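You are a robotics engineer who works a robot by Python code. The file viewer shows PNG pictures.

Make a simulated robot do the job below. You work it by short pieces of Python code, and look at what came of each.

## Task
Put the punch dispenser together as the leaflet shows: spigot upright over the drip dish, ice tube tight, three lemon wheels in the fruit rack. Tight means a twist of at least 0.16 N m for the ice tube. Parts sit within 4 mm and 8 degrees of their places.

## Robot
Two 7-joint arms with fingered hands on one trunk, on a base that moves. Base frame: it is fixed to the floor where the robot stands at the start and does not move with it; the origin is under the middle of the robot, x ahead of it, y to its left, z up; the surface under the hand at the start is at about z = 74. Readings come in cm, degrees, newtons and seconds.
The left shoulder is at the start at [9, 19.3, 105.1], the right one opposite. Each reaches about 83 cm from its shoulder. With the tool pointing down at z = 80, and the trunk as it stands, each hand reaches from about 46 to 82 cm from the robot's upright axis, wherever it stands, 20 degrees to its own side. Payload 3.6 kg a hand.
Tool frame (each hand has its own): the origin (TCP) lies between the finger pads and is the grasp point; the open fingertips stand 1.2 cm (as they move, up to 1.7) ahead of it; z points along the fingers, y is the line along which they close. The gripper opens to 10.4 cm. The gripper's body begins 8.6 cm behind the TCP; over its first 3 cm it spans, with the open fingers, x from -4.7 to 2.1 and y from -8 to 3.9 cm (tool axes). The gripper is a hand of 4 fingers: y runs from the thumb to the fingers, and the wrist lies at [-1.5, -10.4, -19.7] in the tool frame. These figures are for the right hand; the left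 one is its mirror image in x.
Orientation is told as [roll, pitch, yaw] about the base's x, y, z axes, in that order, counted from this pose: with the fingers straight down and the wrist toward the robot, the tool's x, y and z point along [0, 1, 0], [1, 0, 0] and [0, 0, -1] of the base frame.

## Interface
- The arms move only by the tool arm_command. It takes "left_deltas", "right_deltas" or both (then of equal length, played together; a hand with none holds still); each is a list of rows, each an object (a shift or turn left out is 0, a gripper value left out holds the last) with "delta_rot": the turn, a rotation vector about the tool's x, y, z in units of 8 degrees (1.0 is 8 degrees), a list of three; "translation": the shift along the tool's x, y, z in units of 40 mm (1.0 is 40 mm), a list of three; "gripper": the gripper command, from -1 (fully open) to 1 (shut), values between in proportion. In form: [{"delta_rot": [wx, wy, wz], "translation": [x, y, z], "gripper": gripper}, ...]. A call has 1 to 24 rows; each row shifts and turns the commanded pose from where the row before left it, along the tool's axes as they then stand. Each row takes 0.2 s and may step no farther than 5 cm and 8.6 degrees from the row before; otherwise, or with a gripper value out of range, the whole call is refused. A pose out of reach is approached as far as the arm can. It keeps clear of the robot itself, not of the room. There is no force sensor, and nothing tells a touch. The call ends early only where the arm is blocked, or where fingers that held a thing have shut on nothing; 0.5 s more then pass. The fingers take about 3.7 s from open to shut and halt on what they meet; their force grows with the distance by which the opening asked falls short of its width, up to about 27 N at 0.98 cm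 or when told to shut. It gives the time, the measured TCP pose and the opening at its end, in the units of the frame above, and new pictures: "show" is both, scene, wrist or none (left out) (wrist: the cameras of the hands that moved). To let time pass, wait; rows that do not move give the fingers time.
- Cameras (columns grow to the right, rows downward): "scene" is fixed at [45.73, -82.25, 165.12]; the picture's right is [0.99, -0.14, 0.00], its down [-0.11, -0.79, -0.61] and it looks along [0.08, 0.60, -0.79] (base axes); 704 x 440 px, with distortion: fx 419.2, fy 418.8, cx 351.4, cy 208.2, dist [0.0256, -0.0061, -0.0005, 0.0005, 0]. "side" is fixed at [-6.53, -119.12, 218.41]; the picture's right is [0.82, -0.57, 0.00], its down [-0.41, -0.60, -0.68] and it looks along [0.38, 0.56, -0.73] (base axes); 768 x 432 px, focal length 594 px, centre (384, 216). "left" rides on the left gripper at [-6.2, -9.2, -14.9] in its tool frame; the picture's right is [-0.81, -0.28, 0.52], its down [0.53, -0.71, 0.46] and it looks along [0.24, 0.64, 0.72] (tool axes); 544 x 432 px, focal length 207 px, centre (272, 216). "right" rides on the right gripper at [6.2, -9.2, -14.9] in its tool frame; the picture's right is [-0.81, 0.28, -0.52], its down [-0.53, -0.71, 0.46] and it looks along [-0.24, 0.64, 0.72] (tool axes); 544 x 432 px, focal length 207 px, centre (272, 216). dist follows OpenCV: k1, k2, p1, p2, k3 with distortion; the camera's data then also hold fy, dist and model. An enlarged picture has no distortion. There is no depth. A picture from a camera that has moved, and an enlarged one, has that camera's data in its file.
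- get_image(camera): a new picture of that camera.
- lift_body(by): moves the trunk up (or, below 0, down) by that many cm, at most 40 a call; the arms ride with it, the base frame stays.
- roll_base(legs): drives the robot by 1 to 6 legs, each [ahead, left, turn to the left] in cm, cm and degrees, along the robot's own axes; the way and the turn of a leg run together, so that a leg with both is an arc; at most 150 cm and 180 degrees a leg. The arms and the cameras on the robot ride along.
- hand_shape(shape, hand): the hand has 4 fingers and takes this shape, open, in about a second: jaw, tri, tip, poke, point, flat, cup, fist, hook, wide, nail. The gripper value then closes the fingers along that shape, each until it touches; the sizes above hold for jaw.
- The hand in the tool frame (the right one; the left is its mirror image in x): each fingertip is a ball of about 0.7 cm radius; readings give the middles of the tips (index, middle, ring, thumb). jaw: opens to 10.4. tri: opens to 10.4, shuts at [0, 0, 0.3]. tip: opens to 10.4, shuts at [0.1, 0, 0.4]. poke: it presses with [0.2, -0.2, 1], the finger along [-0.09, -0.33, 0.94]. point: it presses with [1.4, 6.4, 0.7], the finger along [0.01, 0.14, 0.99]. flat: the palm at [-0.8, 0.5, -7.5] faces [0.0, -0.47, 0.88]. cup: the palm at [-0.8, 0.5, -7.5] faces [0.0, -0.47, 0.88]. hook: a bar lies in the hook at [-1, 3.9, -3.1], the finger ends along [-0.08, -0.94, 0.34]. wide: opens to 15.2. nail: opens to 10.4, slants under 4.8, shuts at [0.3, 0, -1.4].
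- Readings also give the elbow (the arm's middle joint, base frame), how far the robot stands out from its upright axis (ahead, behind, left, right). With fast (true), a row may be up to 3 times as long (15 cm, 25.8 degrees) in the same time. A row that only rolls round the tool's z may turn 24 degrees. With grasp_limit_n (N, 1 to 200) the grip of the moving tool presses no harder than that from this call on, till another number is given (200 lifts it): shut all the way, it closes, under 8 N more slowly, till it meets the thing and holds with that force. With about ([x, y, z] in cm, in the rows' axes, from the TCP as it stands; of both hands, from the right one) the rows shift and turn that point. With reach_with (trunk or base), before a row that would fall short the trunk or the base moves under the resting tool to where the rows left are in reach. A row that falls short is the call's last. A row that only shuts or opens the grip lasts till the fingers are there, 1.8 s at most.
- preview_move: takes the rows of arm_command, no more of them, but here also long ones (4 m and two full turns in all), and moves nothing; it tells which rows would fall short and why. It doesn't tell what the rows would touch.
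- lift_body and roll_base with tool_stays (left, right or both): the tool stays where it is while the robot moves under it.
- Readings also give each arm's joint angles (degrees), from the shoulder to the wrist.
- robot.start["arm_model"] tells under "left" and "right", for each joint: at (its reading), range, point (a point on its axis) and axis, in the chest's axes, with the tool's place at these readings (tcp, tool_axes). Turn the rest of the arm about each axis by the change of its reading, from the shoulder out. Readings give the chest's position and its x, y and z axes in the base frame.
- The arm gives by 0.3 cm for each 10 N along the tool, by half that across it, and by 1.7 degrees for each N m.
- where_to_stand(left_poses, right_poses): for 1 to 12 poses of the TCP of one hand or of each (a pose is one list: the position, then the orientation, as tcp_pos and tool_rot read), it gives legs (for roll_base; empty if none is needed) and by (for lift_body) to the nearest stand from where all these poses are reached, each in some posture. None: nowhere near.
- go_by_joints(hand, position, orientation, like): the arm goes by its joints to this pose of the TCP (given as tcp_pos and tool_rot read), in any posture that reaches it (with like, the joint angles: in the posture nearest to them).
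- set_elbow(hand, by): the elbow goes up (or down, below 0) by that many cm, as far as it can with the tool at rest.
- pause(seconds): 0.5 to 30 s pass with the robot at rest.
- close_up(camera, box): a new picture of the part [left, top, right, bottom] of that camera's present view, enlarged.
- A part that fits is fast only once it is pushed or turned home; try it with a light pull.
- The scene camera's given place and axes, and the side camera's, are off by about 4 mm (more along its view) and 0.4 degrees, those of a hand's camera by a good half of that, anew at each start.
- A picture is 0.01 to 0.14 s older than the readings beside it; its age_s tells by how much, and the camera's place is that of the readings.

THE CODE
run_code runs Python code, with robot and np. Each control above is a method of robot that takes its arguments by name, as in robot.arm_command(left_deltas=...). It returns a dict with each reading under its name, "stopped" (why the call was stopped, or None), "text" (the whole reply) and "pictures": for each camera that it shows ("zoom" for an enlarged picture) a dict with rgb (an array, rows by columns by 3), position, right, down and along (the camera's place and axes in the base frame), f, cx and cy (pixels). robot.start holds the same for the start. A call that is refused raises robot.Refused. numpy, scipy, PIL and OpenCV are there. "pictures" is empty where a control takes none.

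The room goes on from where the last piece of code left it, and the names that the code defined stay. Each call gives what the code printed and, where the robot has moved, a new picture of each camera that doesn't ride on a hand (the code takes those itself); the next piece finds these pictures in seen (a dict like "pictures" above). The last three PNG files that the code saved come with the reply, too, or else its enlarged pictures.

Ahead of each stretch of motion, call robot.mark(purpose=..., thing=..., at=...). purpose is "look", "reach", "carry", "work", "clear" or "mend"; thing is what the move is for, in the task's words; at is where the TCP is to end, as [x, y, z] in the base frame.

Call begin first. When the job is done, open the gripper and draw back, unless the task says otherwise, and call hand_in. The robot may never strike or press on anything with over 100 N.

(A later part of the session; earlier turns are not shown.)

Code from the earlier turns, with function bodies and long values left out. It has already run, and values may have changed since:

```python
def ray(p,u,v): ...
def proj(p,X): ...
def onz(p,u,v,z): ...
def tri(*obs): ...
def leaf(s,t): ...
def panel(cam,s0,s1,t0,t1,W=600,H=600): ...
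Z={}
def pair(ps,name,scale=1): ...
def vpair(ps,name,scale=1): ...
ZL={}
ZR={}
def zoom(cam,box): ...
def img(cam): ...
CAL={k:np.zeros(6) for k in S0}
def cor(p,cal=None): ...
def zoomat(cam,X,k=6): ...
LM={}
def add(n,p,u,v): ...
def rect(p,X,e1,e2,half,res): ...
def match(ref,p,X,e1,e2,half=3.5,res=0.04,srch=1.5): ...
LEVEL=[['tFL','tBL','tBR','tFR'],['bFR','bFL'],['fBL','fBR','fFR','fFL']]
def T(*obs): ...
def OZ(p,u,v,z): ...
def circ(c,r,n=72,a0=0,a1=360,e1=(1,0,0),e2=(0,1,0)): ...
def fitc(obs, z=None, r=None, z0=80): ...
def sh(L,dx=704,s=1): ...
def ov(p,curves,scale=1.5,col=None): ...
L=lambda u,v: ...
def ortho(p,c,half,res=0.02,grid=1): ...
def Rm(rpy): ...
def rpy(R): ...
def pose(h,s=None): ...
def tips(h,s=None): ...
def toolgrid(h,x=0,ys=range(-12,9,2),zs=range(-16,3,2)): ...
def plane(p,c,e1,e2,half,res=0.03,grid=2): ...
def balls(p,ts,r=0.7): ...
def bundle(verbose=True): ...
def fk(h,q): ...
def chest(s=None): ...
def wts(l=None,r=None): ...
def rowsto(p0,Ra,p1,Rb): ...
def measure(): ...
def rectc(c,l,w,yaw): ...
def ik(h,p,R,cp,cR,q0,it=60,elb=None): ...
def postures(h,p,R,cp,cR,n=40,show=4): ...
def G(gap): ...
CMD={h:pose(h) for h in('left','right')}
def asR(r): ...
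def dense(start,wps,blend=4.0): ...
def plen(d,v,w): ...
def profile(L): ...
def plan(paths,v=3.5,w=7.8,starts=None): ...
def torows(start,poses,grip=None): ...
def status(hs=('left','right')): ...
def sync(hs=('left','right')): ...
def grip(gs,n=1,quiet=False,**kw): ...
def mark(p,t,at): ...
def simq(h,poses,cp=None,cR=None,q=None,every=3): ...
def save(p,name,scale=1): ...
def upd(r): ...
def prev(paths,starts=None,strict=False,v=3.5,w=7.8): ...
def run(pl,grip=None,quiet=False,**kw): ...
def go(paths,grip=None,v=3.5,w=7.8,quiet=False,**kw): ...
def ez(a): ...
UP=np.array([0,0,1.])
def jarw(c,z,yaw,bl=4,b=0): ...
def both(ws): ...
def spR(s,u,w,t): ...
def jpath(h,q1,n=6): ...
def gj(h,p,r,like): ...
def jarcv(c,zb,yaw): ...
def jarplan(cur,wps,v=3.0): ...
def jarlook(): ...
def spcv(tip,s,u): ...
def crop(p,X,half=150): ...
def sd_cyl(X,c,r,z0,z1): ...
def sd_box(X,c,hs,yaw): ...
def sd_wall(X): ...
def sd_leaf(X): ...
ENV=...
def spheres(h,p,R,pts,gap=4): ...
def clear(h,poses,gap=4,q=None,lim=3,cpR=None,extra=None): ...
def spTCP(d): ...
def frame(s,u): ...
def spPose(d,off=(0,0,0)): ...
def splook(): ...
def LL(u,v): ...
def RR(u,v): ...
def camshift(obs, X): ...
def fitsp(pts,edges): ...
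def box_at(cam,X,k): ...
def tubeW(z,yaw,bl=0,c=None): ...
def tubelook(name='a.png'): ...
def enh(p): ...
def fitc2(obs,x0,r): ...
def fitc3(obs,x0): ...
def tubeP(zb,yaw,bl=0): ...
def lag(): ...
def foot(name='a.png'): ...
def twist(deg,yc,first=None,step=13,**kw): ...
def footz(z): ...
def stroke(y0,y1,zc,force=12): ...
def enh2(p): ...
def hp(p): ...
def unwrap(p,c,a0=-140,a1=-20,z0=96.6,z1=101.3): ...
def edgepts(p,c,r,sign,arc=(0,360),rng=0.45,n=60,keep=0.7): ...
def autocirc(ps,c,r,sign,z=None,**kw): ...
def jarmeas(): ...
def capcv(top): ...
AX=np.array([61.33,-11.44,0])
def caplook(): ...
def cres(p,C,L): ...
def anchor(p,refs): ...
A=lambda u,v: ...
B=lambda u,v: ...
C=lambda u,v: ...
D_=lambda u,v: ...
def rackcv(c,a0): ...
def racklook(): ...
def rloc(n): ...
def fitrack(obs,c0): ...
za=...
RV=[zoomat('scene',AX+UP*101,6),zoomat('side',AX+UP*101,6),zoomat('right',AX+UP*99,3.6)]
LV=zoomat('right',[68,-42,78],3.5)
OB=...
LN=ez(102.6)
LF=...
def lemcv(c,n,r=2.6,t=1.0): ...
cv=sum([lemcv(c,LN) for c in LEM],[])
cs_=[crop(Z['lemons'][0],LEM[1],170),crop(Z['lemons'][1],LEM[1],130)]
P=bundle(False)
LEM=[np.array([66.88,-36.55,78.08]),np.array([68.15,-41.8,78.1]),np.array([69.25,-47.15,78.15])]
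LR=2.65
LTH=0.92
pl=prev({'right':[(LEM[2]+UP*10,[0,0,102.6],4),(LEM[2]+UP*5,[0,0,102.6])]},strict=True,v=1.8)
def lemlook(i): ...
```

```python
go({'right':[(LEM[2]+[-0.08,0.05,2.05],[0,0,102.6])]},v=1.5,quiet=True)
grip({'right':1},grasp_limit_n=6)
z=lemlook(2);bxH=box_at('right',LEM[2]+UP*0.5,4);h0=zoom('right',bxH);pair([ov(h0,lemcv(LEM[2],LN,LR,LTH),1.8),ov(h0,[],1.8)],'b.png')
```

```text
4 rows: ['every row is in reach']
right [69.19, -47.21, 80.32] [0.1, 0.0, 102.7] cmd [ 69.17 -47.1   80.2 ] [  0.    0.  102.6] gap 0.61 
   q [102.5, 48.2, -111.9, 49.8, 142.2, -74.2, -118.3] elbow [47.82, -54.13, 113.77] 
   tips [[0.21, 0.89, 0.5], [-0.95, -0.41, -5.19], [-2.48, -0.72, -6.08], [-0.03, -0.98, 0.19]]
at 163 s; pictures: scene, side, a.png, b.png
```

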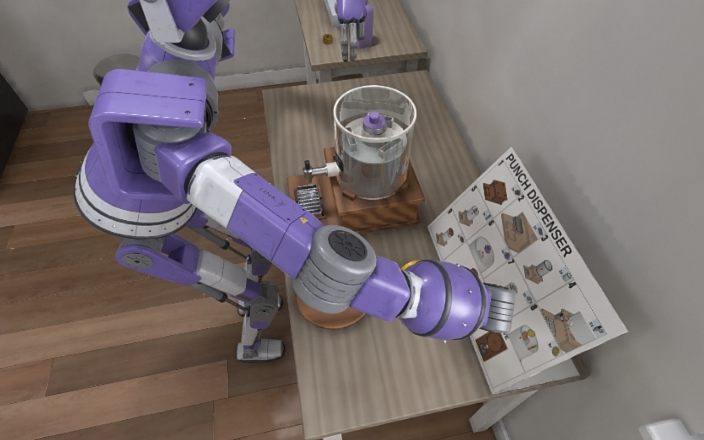

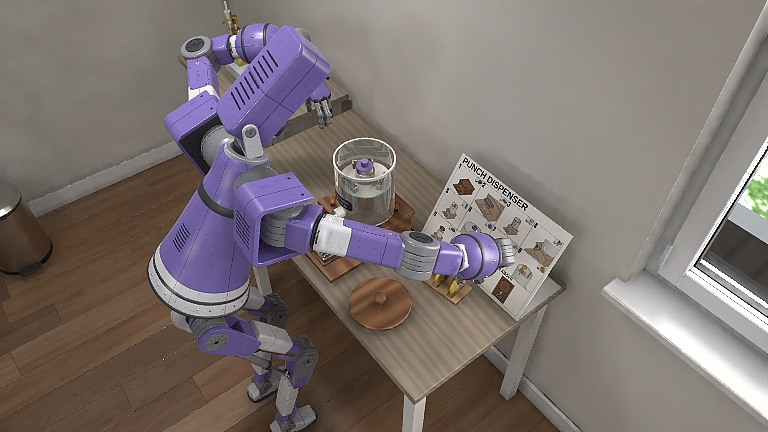

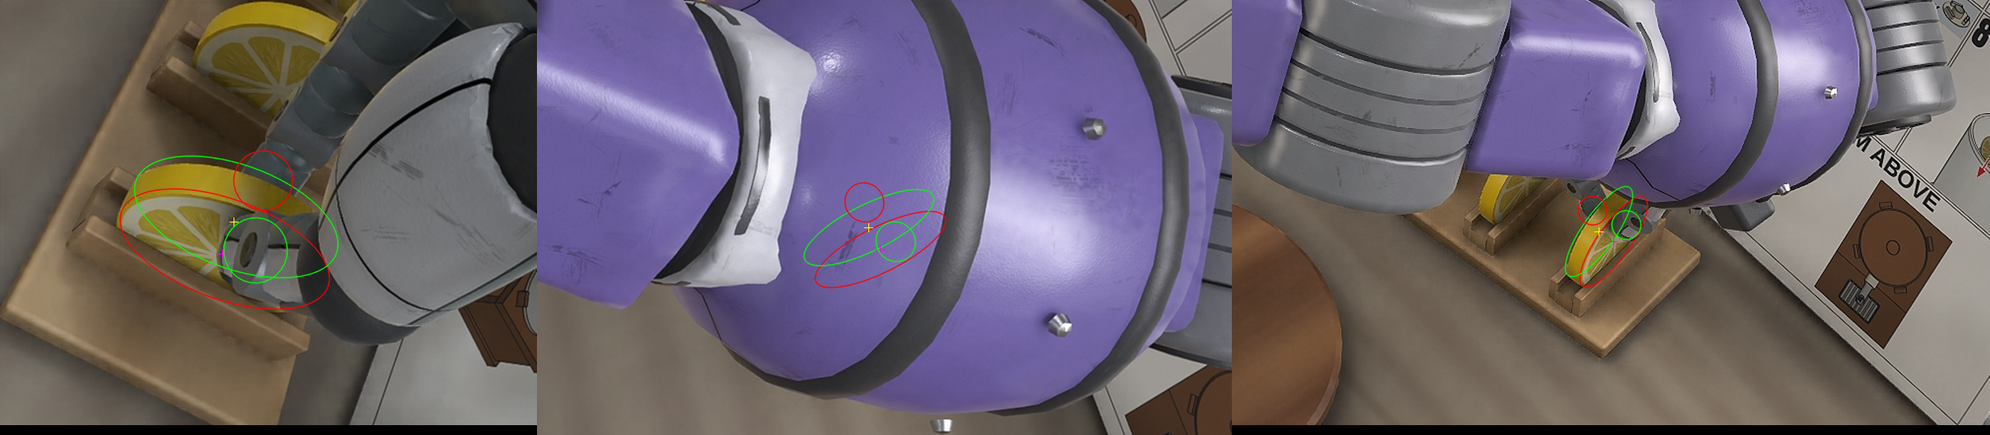

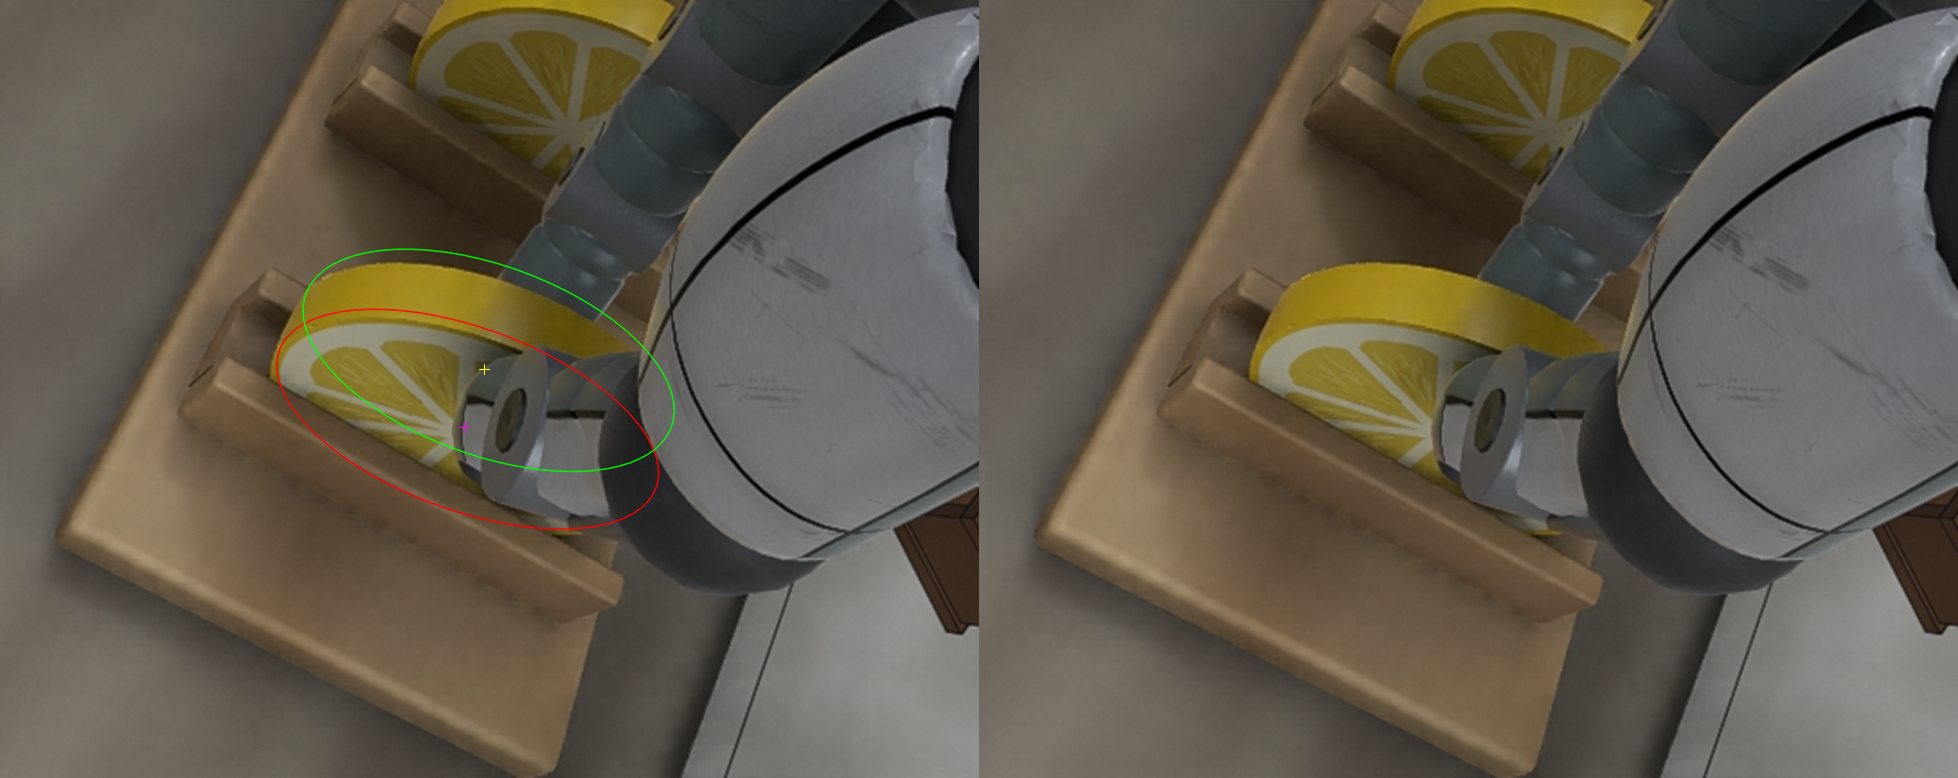

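```python
RKC=np.array([61.44,-11.40,96.6]);RY=4.2;AX=np.array([61.35,-11.41,0])
SLOT={k:(RKC+5.52*ez(a+RY)+UP*2.4,a+RY) for k,a in dict(A=180,B=60,C=-60).items()};SY=dict(A=RY,B=60+RY,C=120+RY)
def carry(k,zend=108.3):
    p0,Rr=CMD['right'];s=SLOT[k][0]*[1,1,0]-0.3*ez(SLOT[k][1]);y=SY[k]
    W=[(p0+UP*10,Rr,5),(s+[2,-17,113] if k!='B' else s+[1,-20,113],[0,0,(y*2+102.6)/3],8),(s+UP*112.5,[0,0,y],2.5),(s+UP*zend,[0,0,y])]
    pl=prev({'right':W},strict=True,v=3.8,w=8.3);clear('right',pl['right'],1,extra=[(0,0,2.2,2.7)],lim=3)
    mark('carry','lemon wheel',s+UP*102.8);run(pl)
def lemviews():
    p_,R_=pose('right');c=p_+R_@[0,0,2.2]
    z=[zoom('right',bxH),zoomat('left',c,6),crop(zoomat('scene',c,6),c,110),crop(zoomat('side',c,6),c,110)]
    pair(z[:2],'a.png',1.8);pair(z[2:],'b.png',4);return z
carry('B');z=lemviews()
```

```text
19 rows: ['every row is in reach']
right clear {'table': (2.6, 'held', 0), 'lem': (-3.3, 'held', 0), 'jar': (0.9, 'held', 18), 'tubeIn': (2.6, 'held', 18)} end q [ 155.   22. -120.  110.  113.  -31.   14.] elb [ 50. -42. 137.]
right [63.8, -6.51, 108.36] [0.0, -0.2, 64.3] cmd [ 63.71  -6.7  108.3 ] [ 0.   0.  64.2] gap 0.54 
   q [150.6, 24.0, -115.5, 110.1, 107.6, -35.6, 16.4] elbow [50.57, -42.65, 135.84] 
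   tips [[0.21, 0.89, 0.5], [-0.73, -0.22, -5.86], [-2.49, -0.44, -6.61], [0.02, -1.08, 0.24]]
at 167 s; pictures: scene, side, a.png, b.png
```

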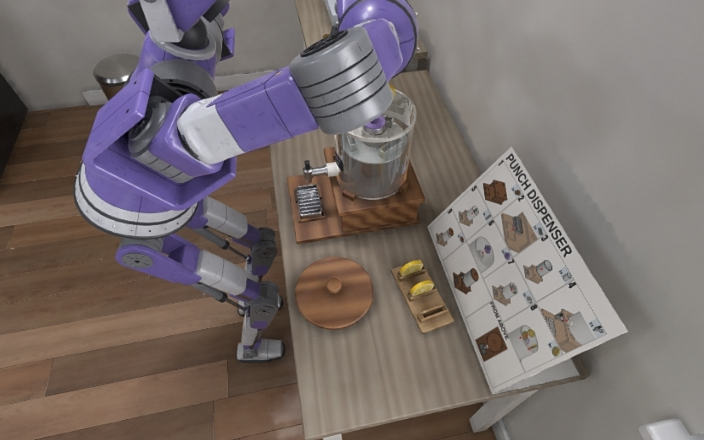

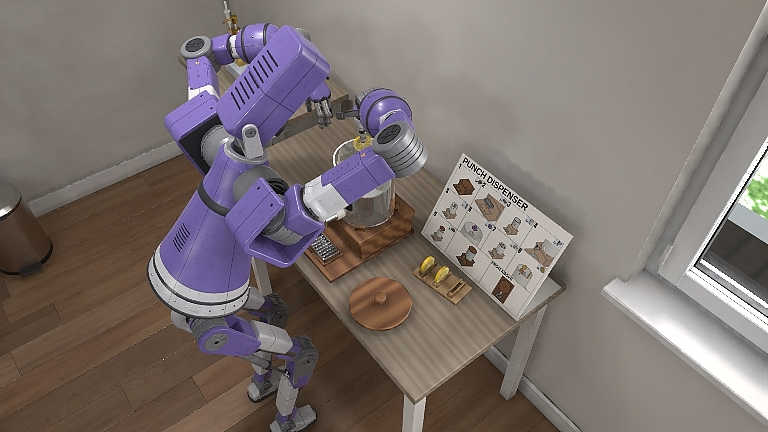

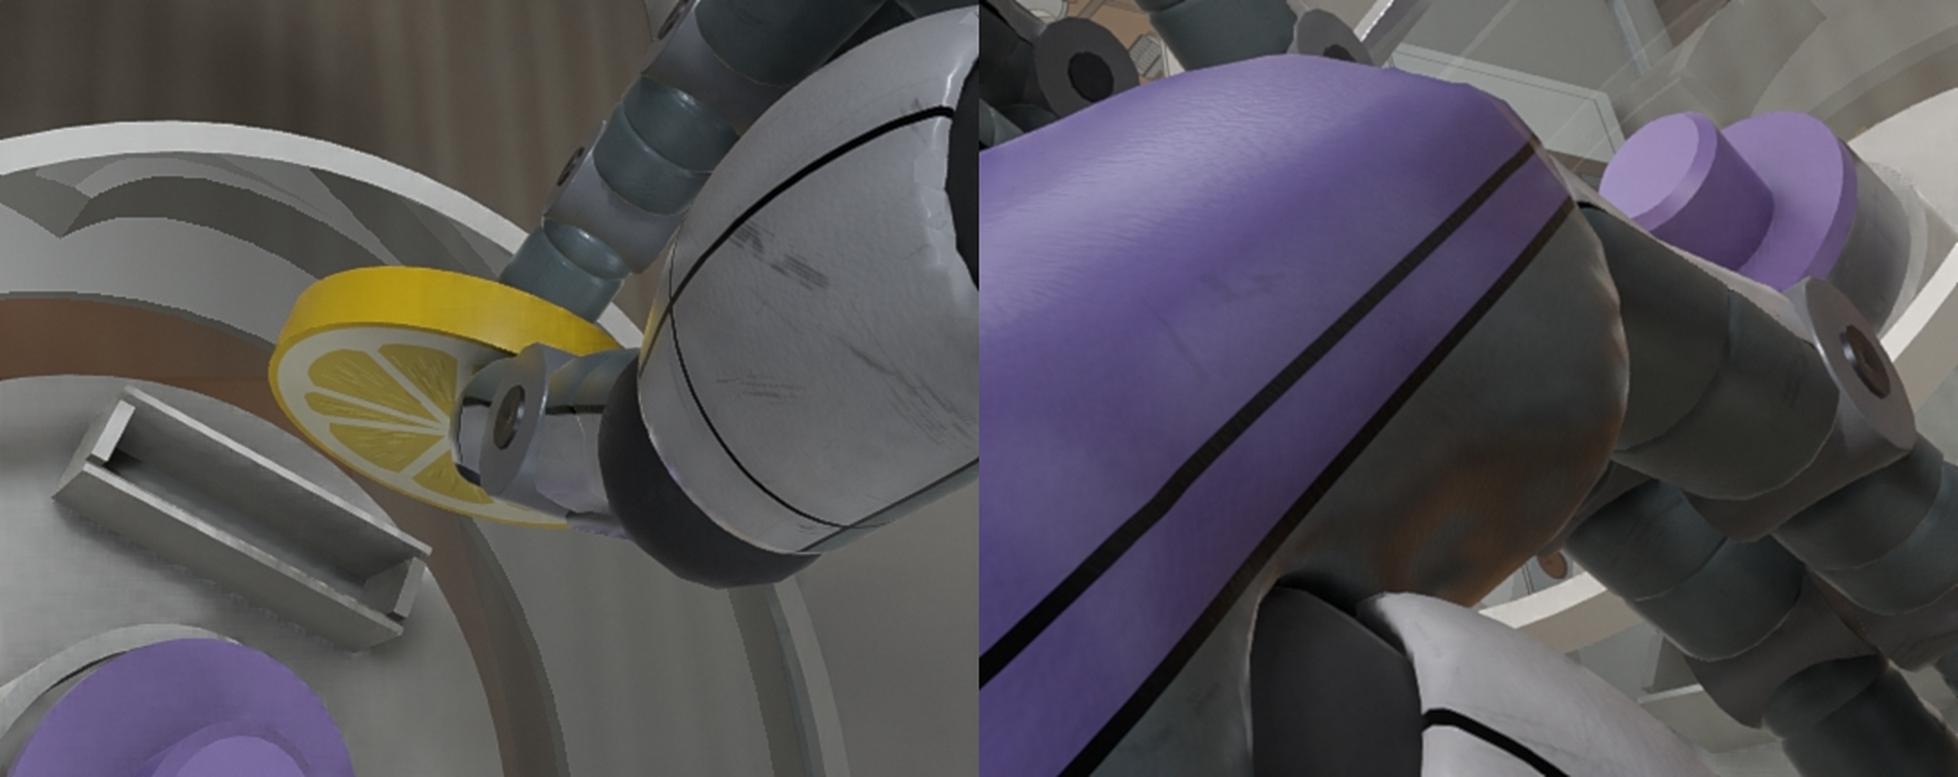

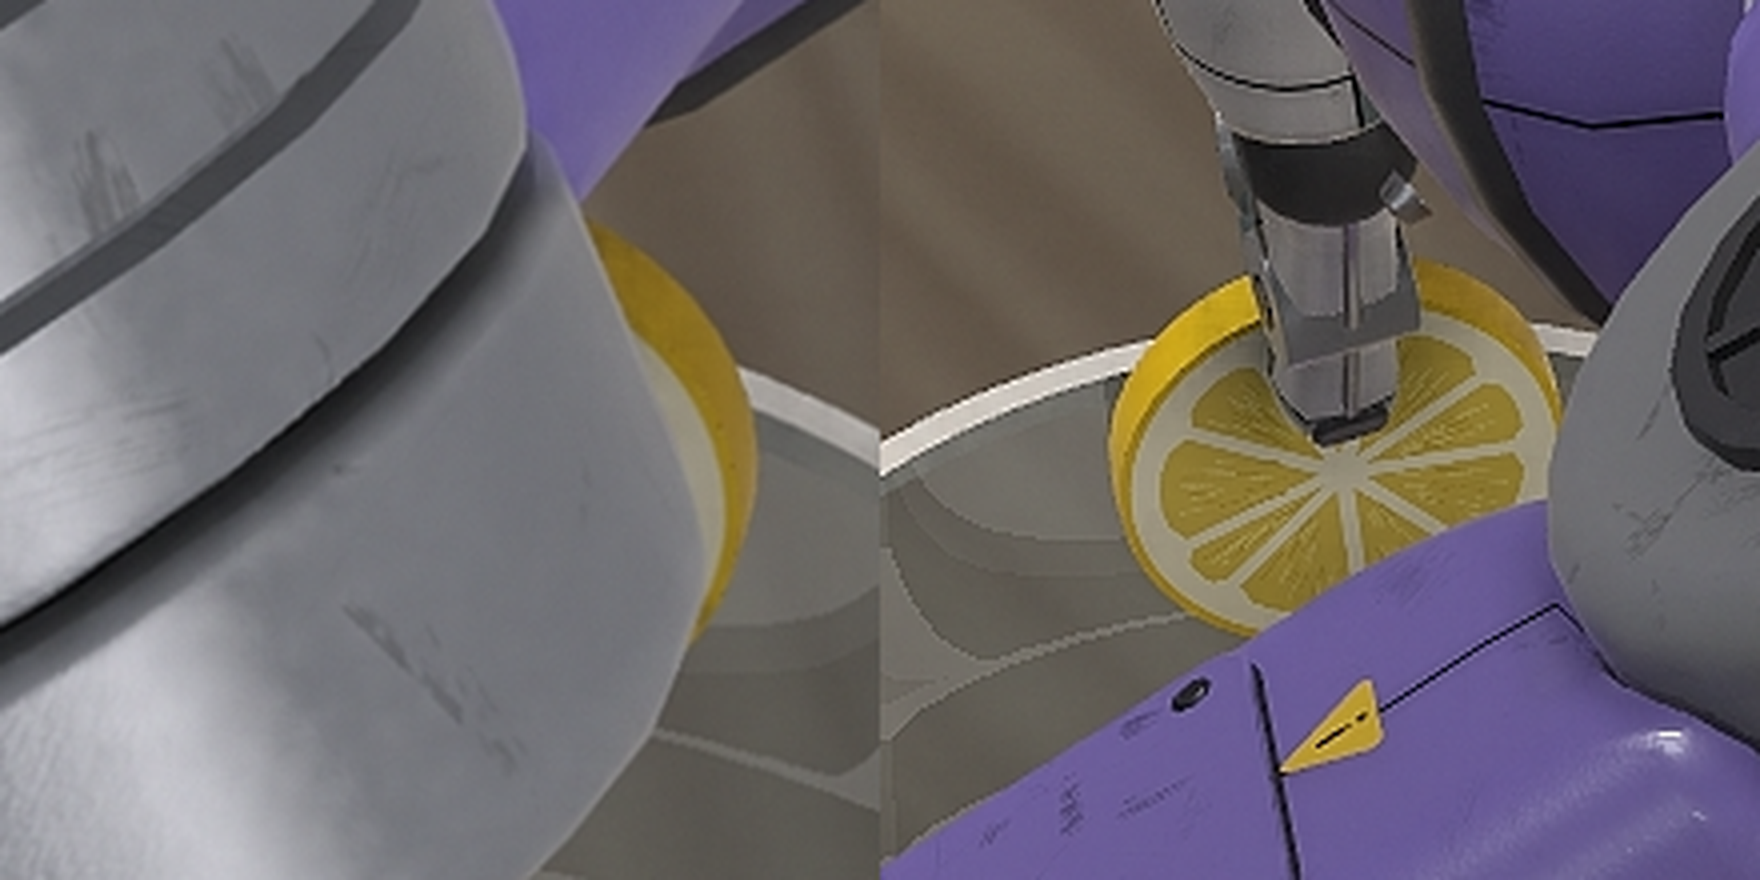

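```python
import inspect
status()
print(SLOT,SY,bxH)
```

```text
left [57.96, 9.59, 108.13] [0.2, 0.1, -90.2] cmd [ 57.96   9.58 108.13] [  0.2   0.1 -90.2] gap 7.32 
   q [132.0, 75.9, -93.6, 114.8, 127.4, -75.8, -52.0] elbow [35.88, 35.89, 122.8] 
   tips [[-0.85, 4.3, 0.4], [0.75, 4.32, 0.37], [2.51, -0.69, -5.57], [0.0, -4.39, 0.28]]
right [63.8, -6.51, 108.36] [0.0, -0.2, 64.3] cmd [ 63.71  -6.7  108.3 ] [ 0.   0.  64.2] gap 0.54 
   q [150.6, 24.0, -115.5, 110.1, 107.6, -35.6, 16.4] elbow [50.57, -42.65, 135.84] 
   tips [[0.21, 0.89, 0.5], [-0.73, -0.22, -5.86], [-2.49, -0.44, -6.61], [0.02, -1.08, 0.24]]
{'A': (array([ 55.93, -11.8 ,  99.  ]), 184.2), 'B': (array([63.84, -6.43, 99.  ]), 64.2), 'C': (array([ 64.54, -15.97,  99.  ]), -55.8)} {'A': 4.2, 'B': 64.2, 'C': 124.2} [np.float64(194.42108883306582), np.float64(207.7338404773211), np.float64(330.4210888330658), np.float64(315.7338404773211)]
at 167 s; pictures: none, as the robot has not moved
```

```python
z=lemviews()
p_,R_=pose('right');c0=p_+R_@[0,0,2.2];n0=R_[:,1]
print(c0,n0)
zs=[z[0],zoomat('side',c0,6)]
pair([ov(z[0],lemcv(c0,n0,LR,LTH)+rackcv(RKC,RY+60),1.8)],'c.png')
```

```text
[ 63.8   -6.5  106.16] [0.43 0.9  0.  ]
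at 167 s; pictures: a.png, b.png, c.png
```

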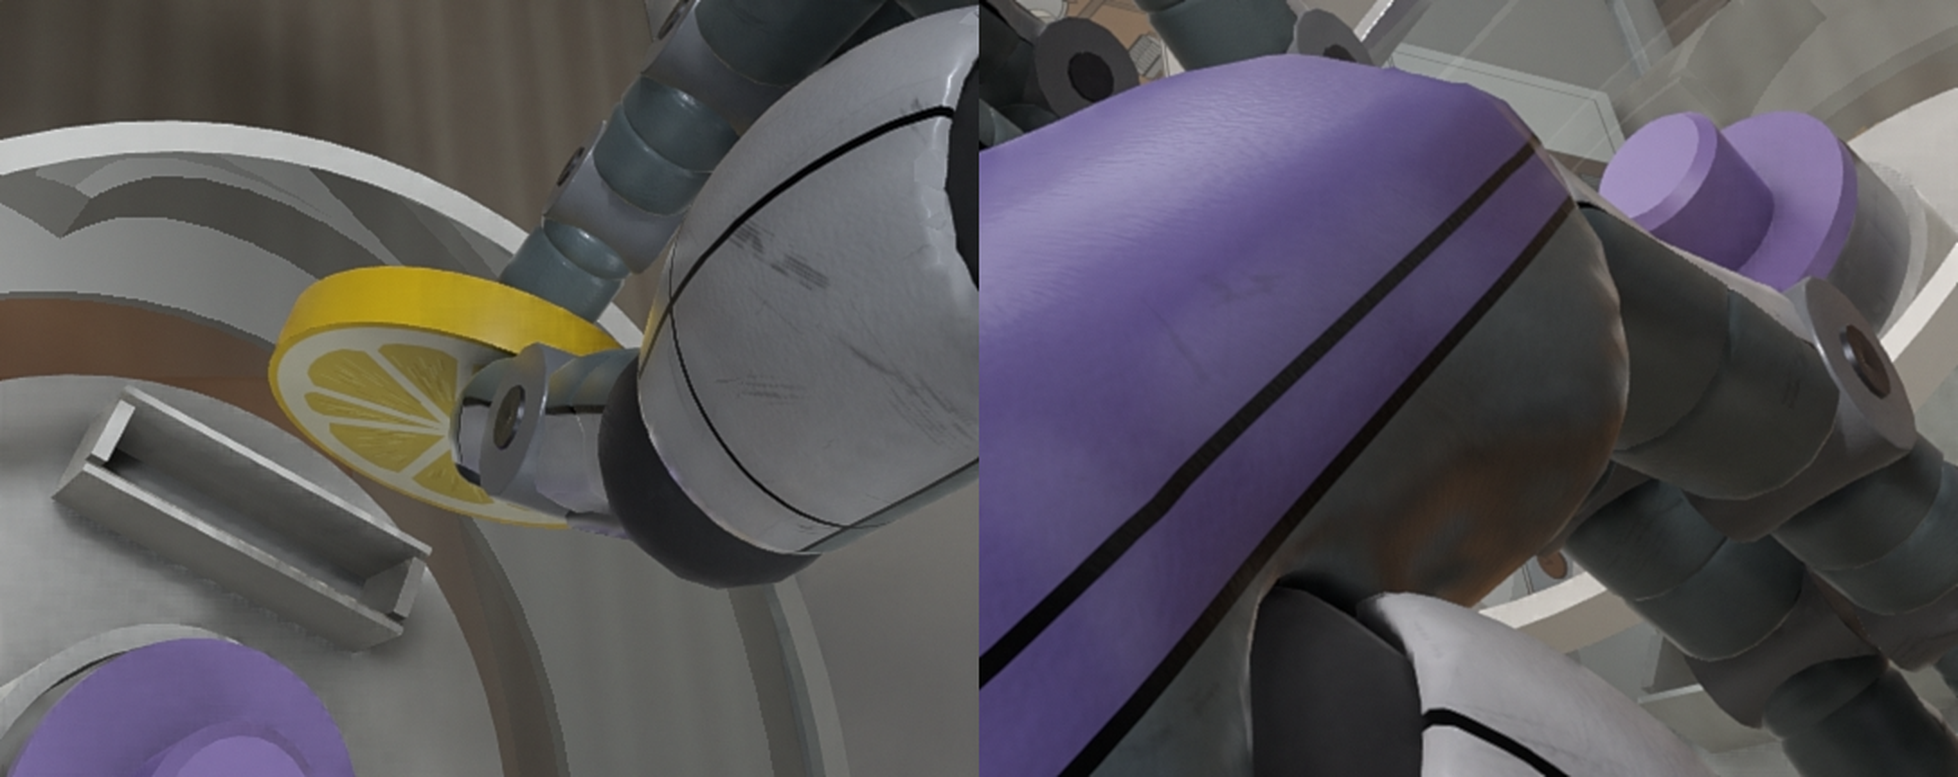

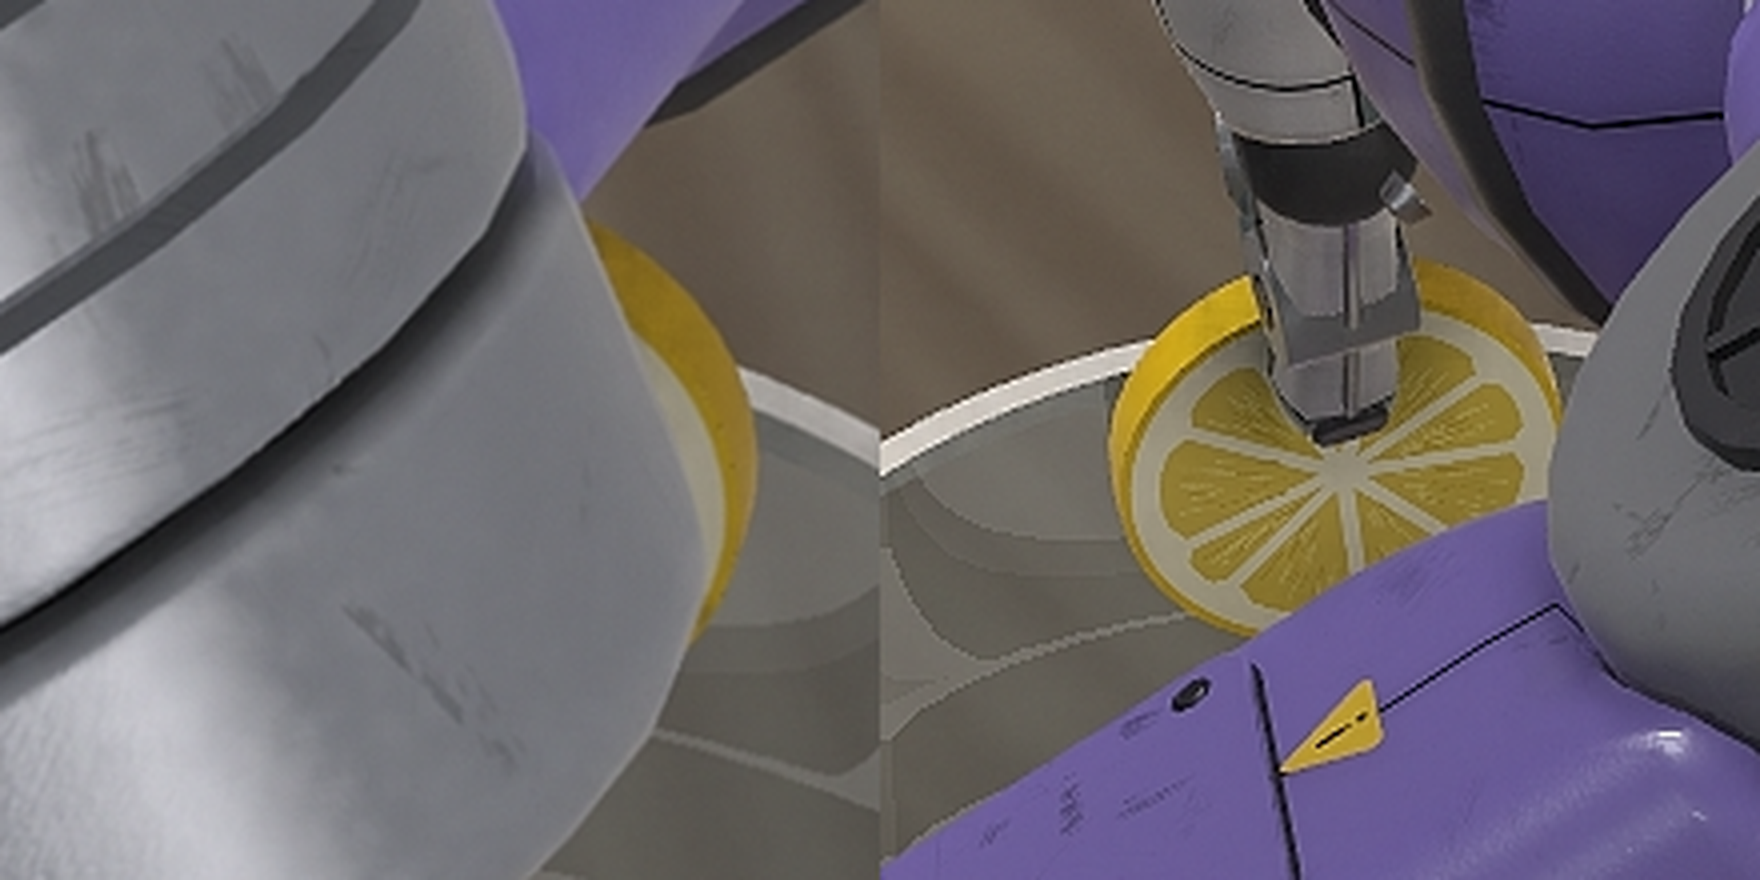

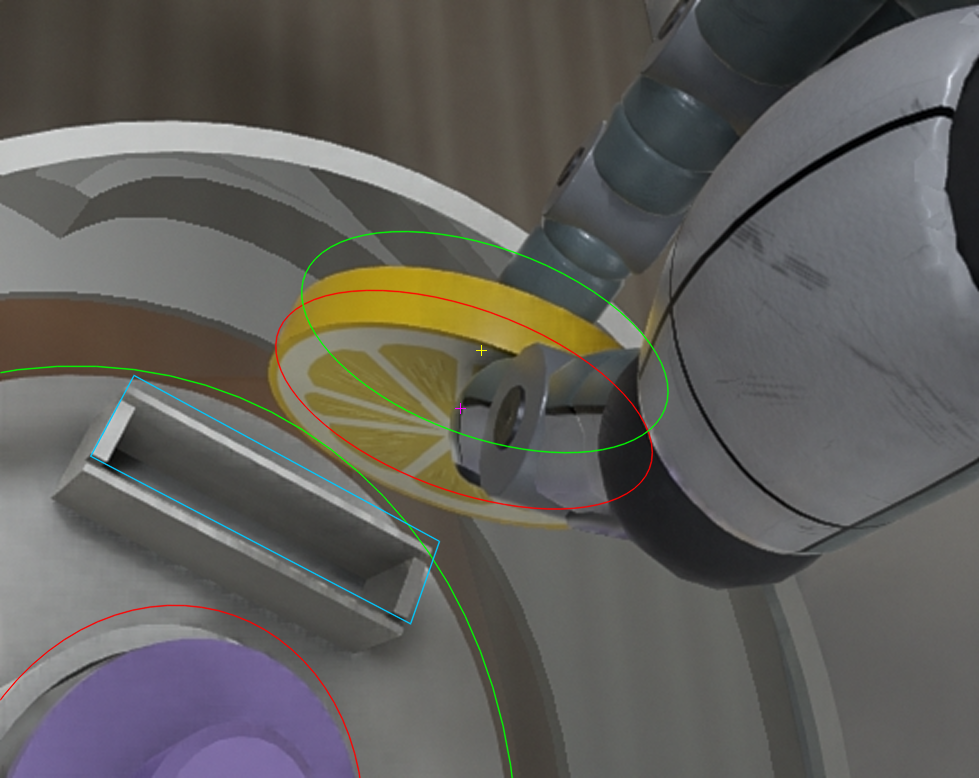

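```python
from scipy.optimize import least_squares
def fitlem(obs,x0=None,prior=0.02,cent=()):
    p_,R_=pose('right')
    def mk(x):
        c=p_+R_@x[:3];n=R_@np.array([np.sin(np.radians(x[3])),1,np.sin(np.radians(x[4]))]);n/=np.linalg.norm(n);return c,n
    def f(x):
        c,n=mk(x);cv=lemcv(c,n,LR,LTH);r=[]
        for p,k,L in obs: r+=cres(p,cv[k],L)
        for p,k,(u,v) in cent:
            X=cv[2+k][0];r+=list((proj(cor(p),X)[0]-[u,v])*np.linalg.norm(X-p['position'])/p['f'])
        return np.r_[r,prior*(x[:3]-[0,0,2.2]),0.001*x[3:]]
    s=least_squares(f,[0.01,-0.1,2.2,0.5,0.5] if x0 is None else x0,diff_step=None,x_scale=[.1,.1,.1,1,1],jac=lambda x:np.array([(f(x+d)-f(x-d))/(2*d.max()) for d in np.diag([.02,.02,.02,.3,.3])]).T)
    c,n=mk(s.x);print('tool',s.x.round(2),'rms',np.sqrt(np.mean(s.fun**2)).round(3),'c',c,'n',n);return s.x,c,n
near=sh([(270,372),(300,335),(370,322),(450,332),(300,435),(380,485),(470,516),(560,527)],0,1.8)
far=sh([(300,297),(350,270),(410,265),(500,283),(600,325)],0,1.8)
sn=sh([(1122,490),(1160,385),(1250,322),(1430,308),(1520,360),(1170,590),(1250,636)],880,4)
x1,c1,n1=fitlem([(z[0],0,near),(z[0],1,far)],cent=[(z[0],0,(455/1.8,435/1.8))])
x2,c2,n2=fitlem([(z[0],0,near),(z[0],1,far),(z[3],0,sn)],cent=[(z[0],0,(455/1.8,435/1.8)),(z[3],0,((1343-880)/4,466/4))])
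for nm,(u,v) in dict(Bof=(126,388),Bif=(83,467),Bob=(432,550),Bib=(402,633)).items():
    X=OZ(z[0],u/1.8,v/1.8,99.0);print(nm,X,R_.T@(X-p_))
pair([ov(z[0],lemcv(c2,n2,LR,LTH),1.8),ov(z[3],lemcv(c2,n2,LR,LTH),3.5)],'a.png')
```

```text
tool [-0.16 -0.19  2.53  2.11  0.15] rms 0.019 c [ 63.86  -6.74 105.83] n [0.4  0.92 0.  ]
tool [-0.01 -0.54  1.78  2.83 -0.87] rms 0.052 c [ 63.58  -7.   106.58] n [0.39 0.92 0.02]
Bof [61.23 -4.6  99.  ] [3.14 0.58 9.36]
Bif [60.57 -5.95 99.  ] [ 3.15 -0.92  9.36]
Bob [66.83 -7.24 99.  ] [-3.05  0.62  9.36]
Bib [66.14 -8.63 99.  ] [-3.03 -0.93  9.36]
at 167 s; pictures: a.png
```

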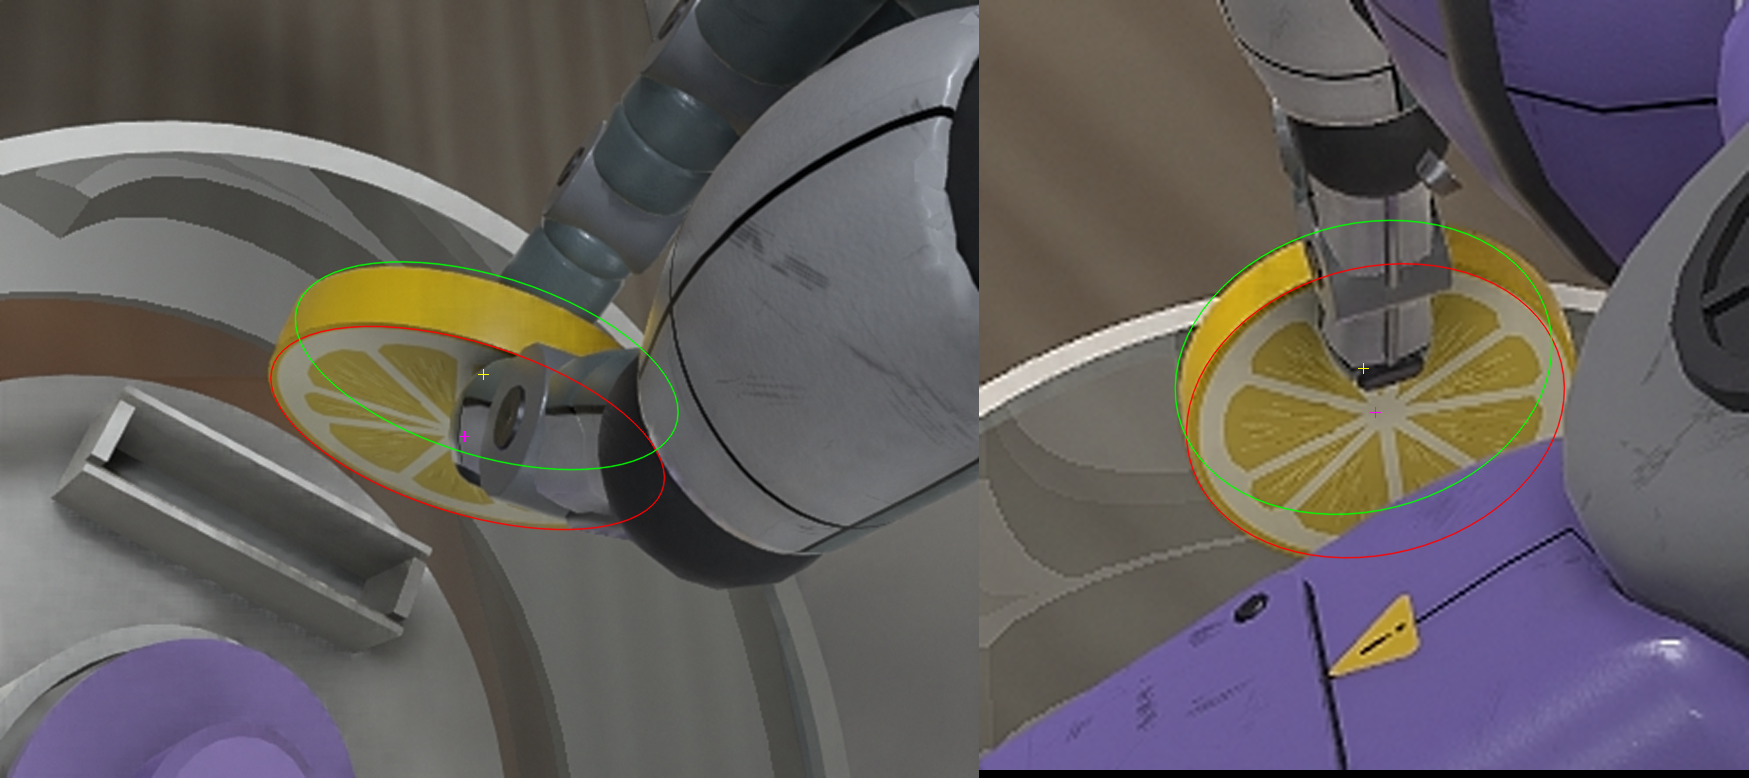

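```python
a,b=img('left'),img('right')
pair([a,b],'a.png',1.8)
pair([zoomat('side',c2+UP*3,3.5),zoomat('scene',c2+UP*3,2)],'b.png',1.3)
print(ENV.keys())
```

```text
dict_keys(['jar', 'stand', 'plate', 'dish', 'table', 'lid', 'leaf', 'tubeIn', 'lem'])
at 167 s; pictures: a.png, b.png
```

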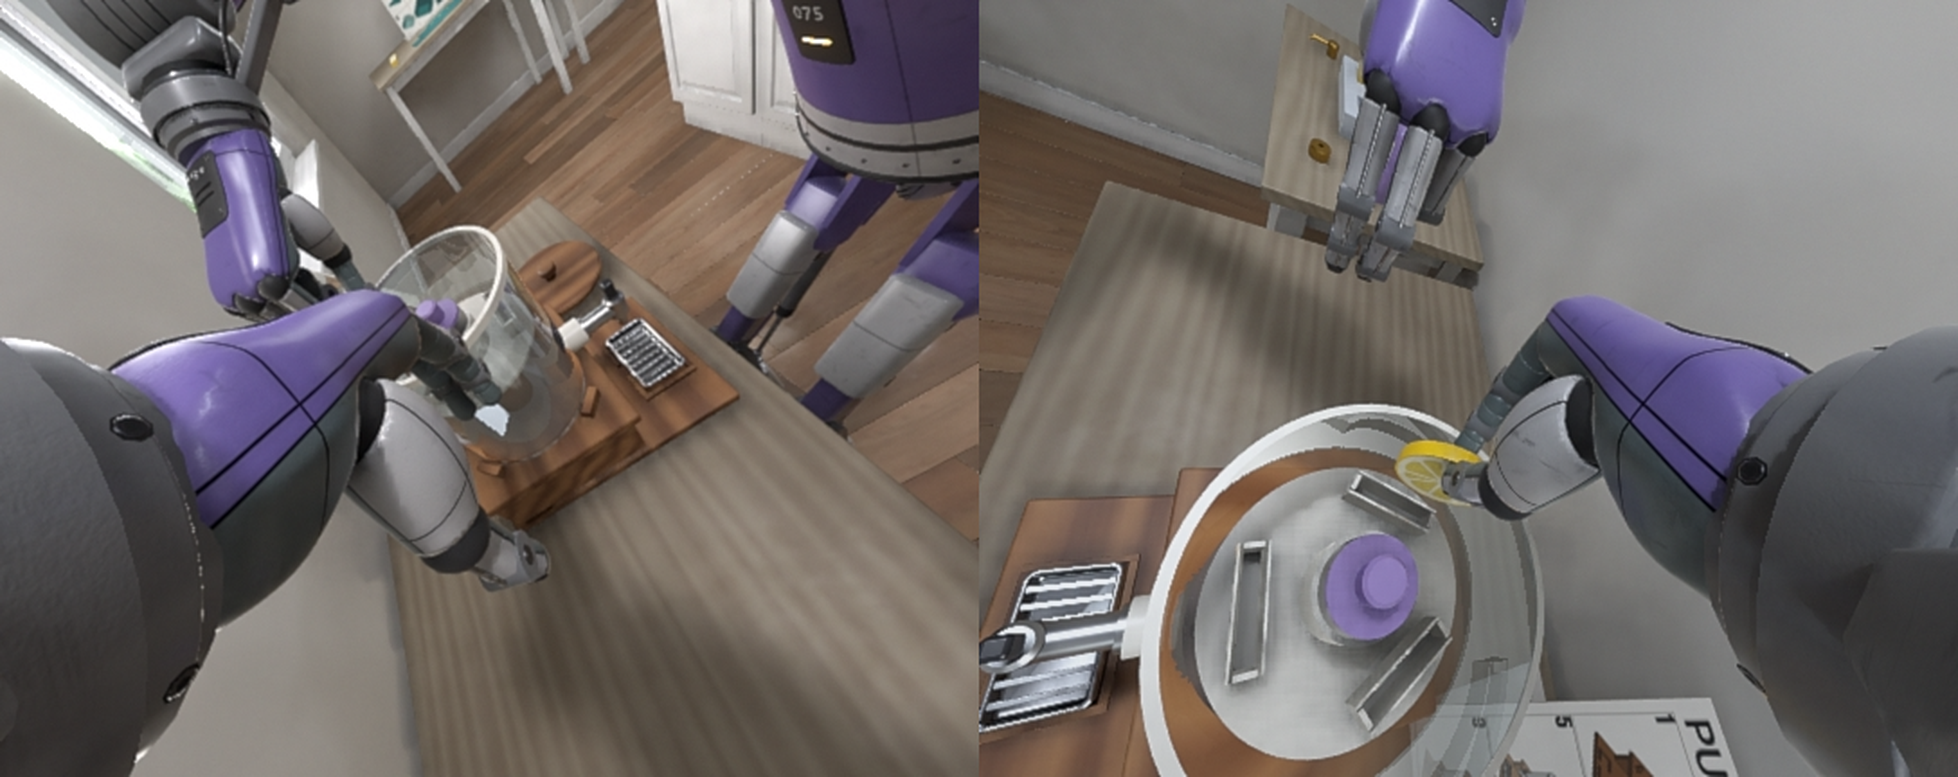

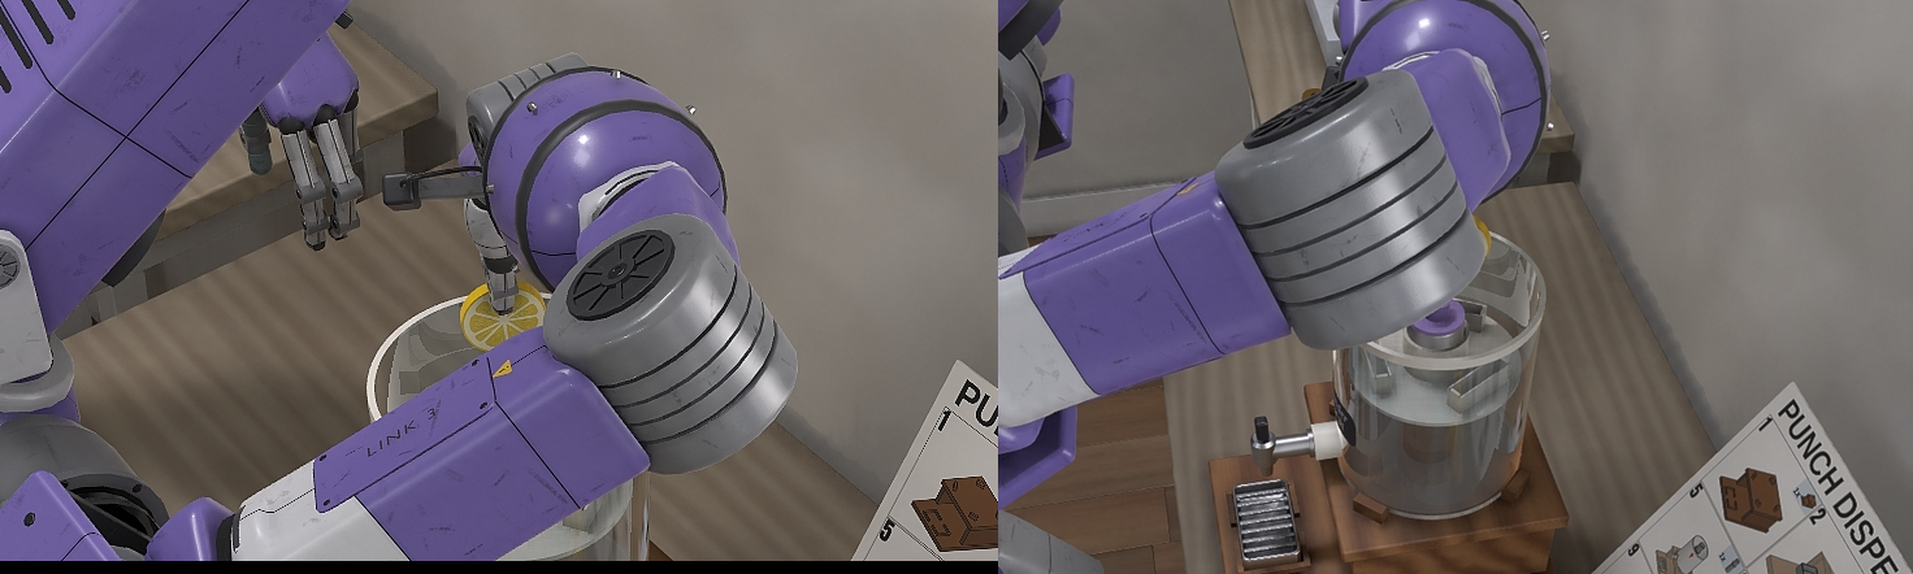

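```python
pl_,Rl_=pose('left');X=pl_+Rl_@[2.5,1.5,-4]
w=[zoomat('right',X,6),crop(zoomat('side',X,6),X,110),crop(zoomat('scene',X,6),X,110)]
def gridx(p0,R0,x):
    return [np.array([p0+R0@[x,y,zz] for y in(-1,5)]) for zz in(-1,-2,-3,-4,-5)]+[np.array([p0+R0@[x,y,zz] for zz in(-1,-8)]) for y in(0,1,2,3,4)]
pair([ov(w[0],[],1.8),ov(w[1],[],3.5)],'a.png')
pair([ov(w[0],gridx(pl_,Rl_,3.0),1.8),ov(w[1],gridx(pl_,Rl_,3.0),3.5)],'b.png')
w2=zoomat('left',p_+R_@[0,2,-5],4)
pair([ov(w2,[],1.8),ov(zoom('right',[230,150,366,258]),gridx(p_,R_,1.0),1.8)],'c.png')
```

```text
at 167 s; pictures: a.png, b.png, c.png
```

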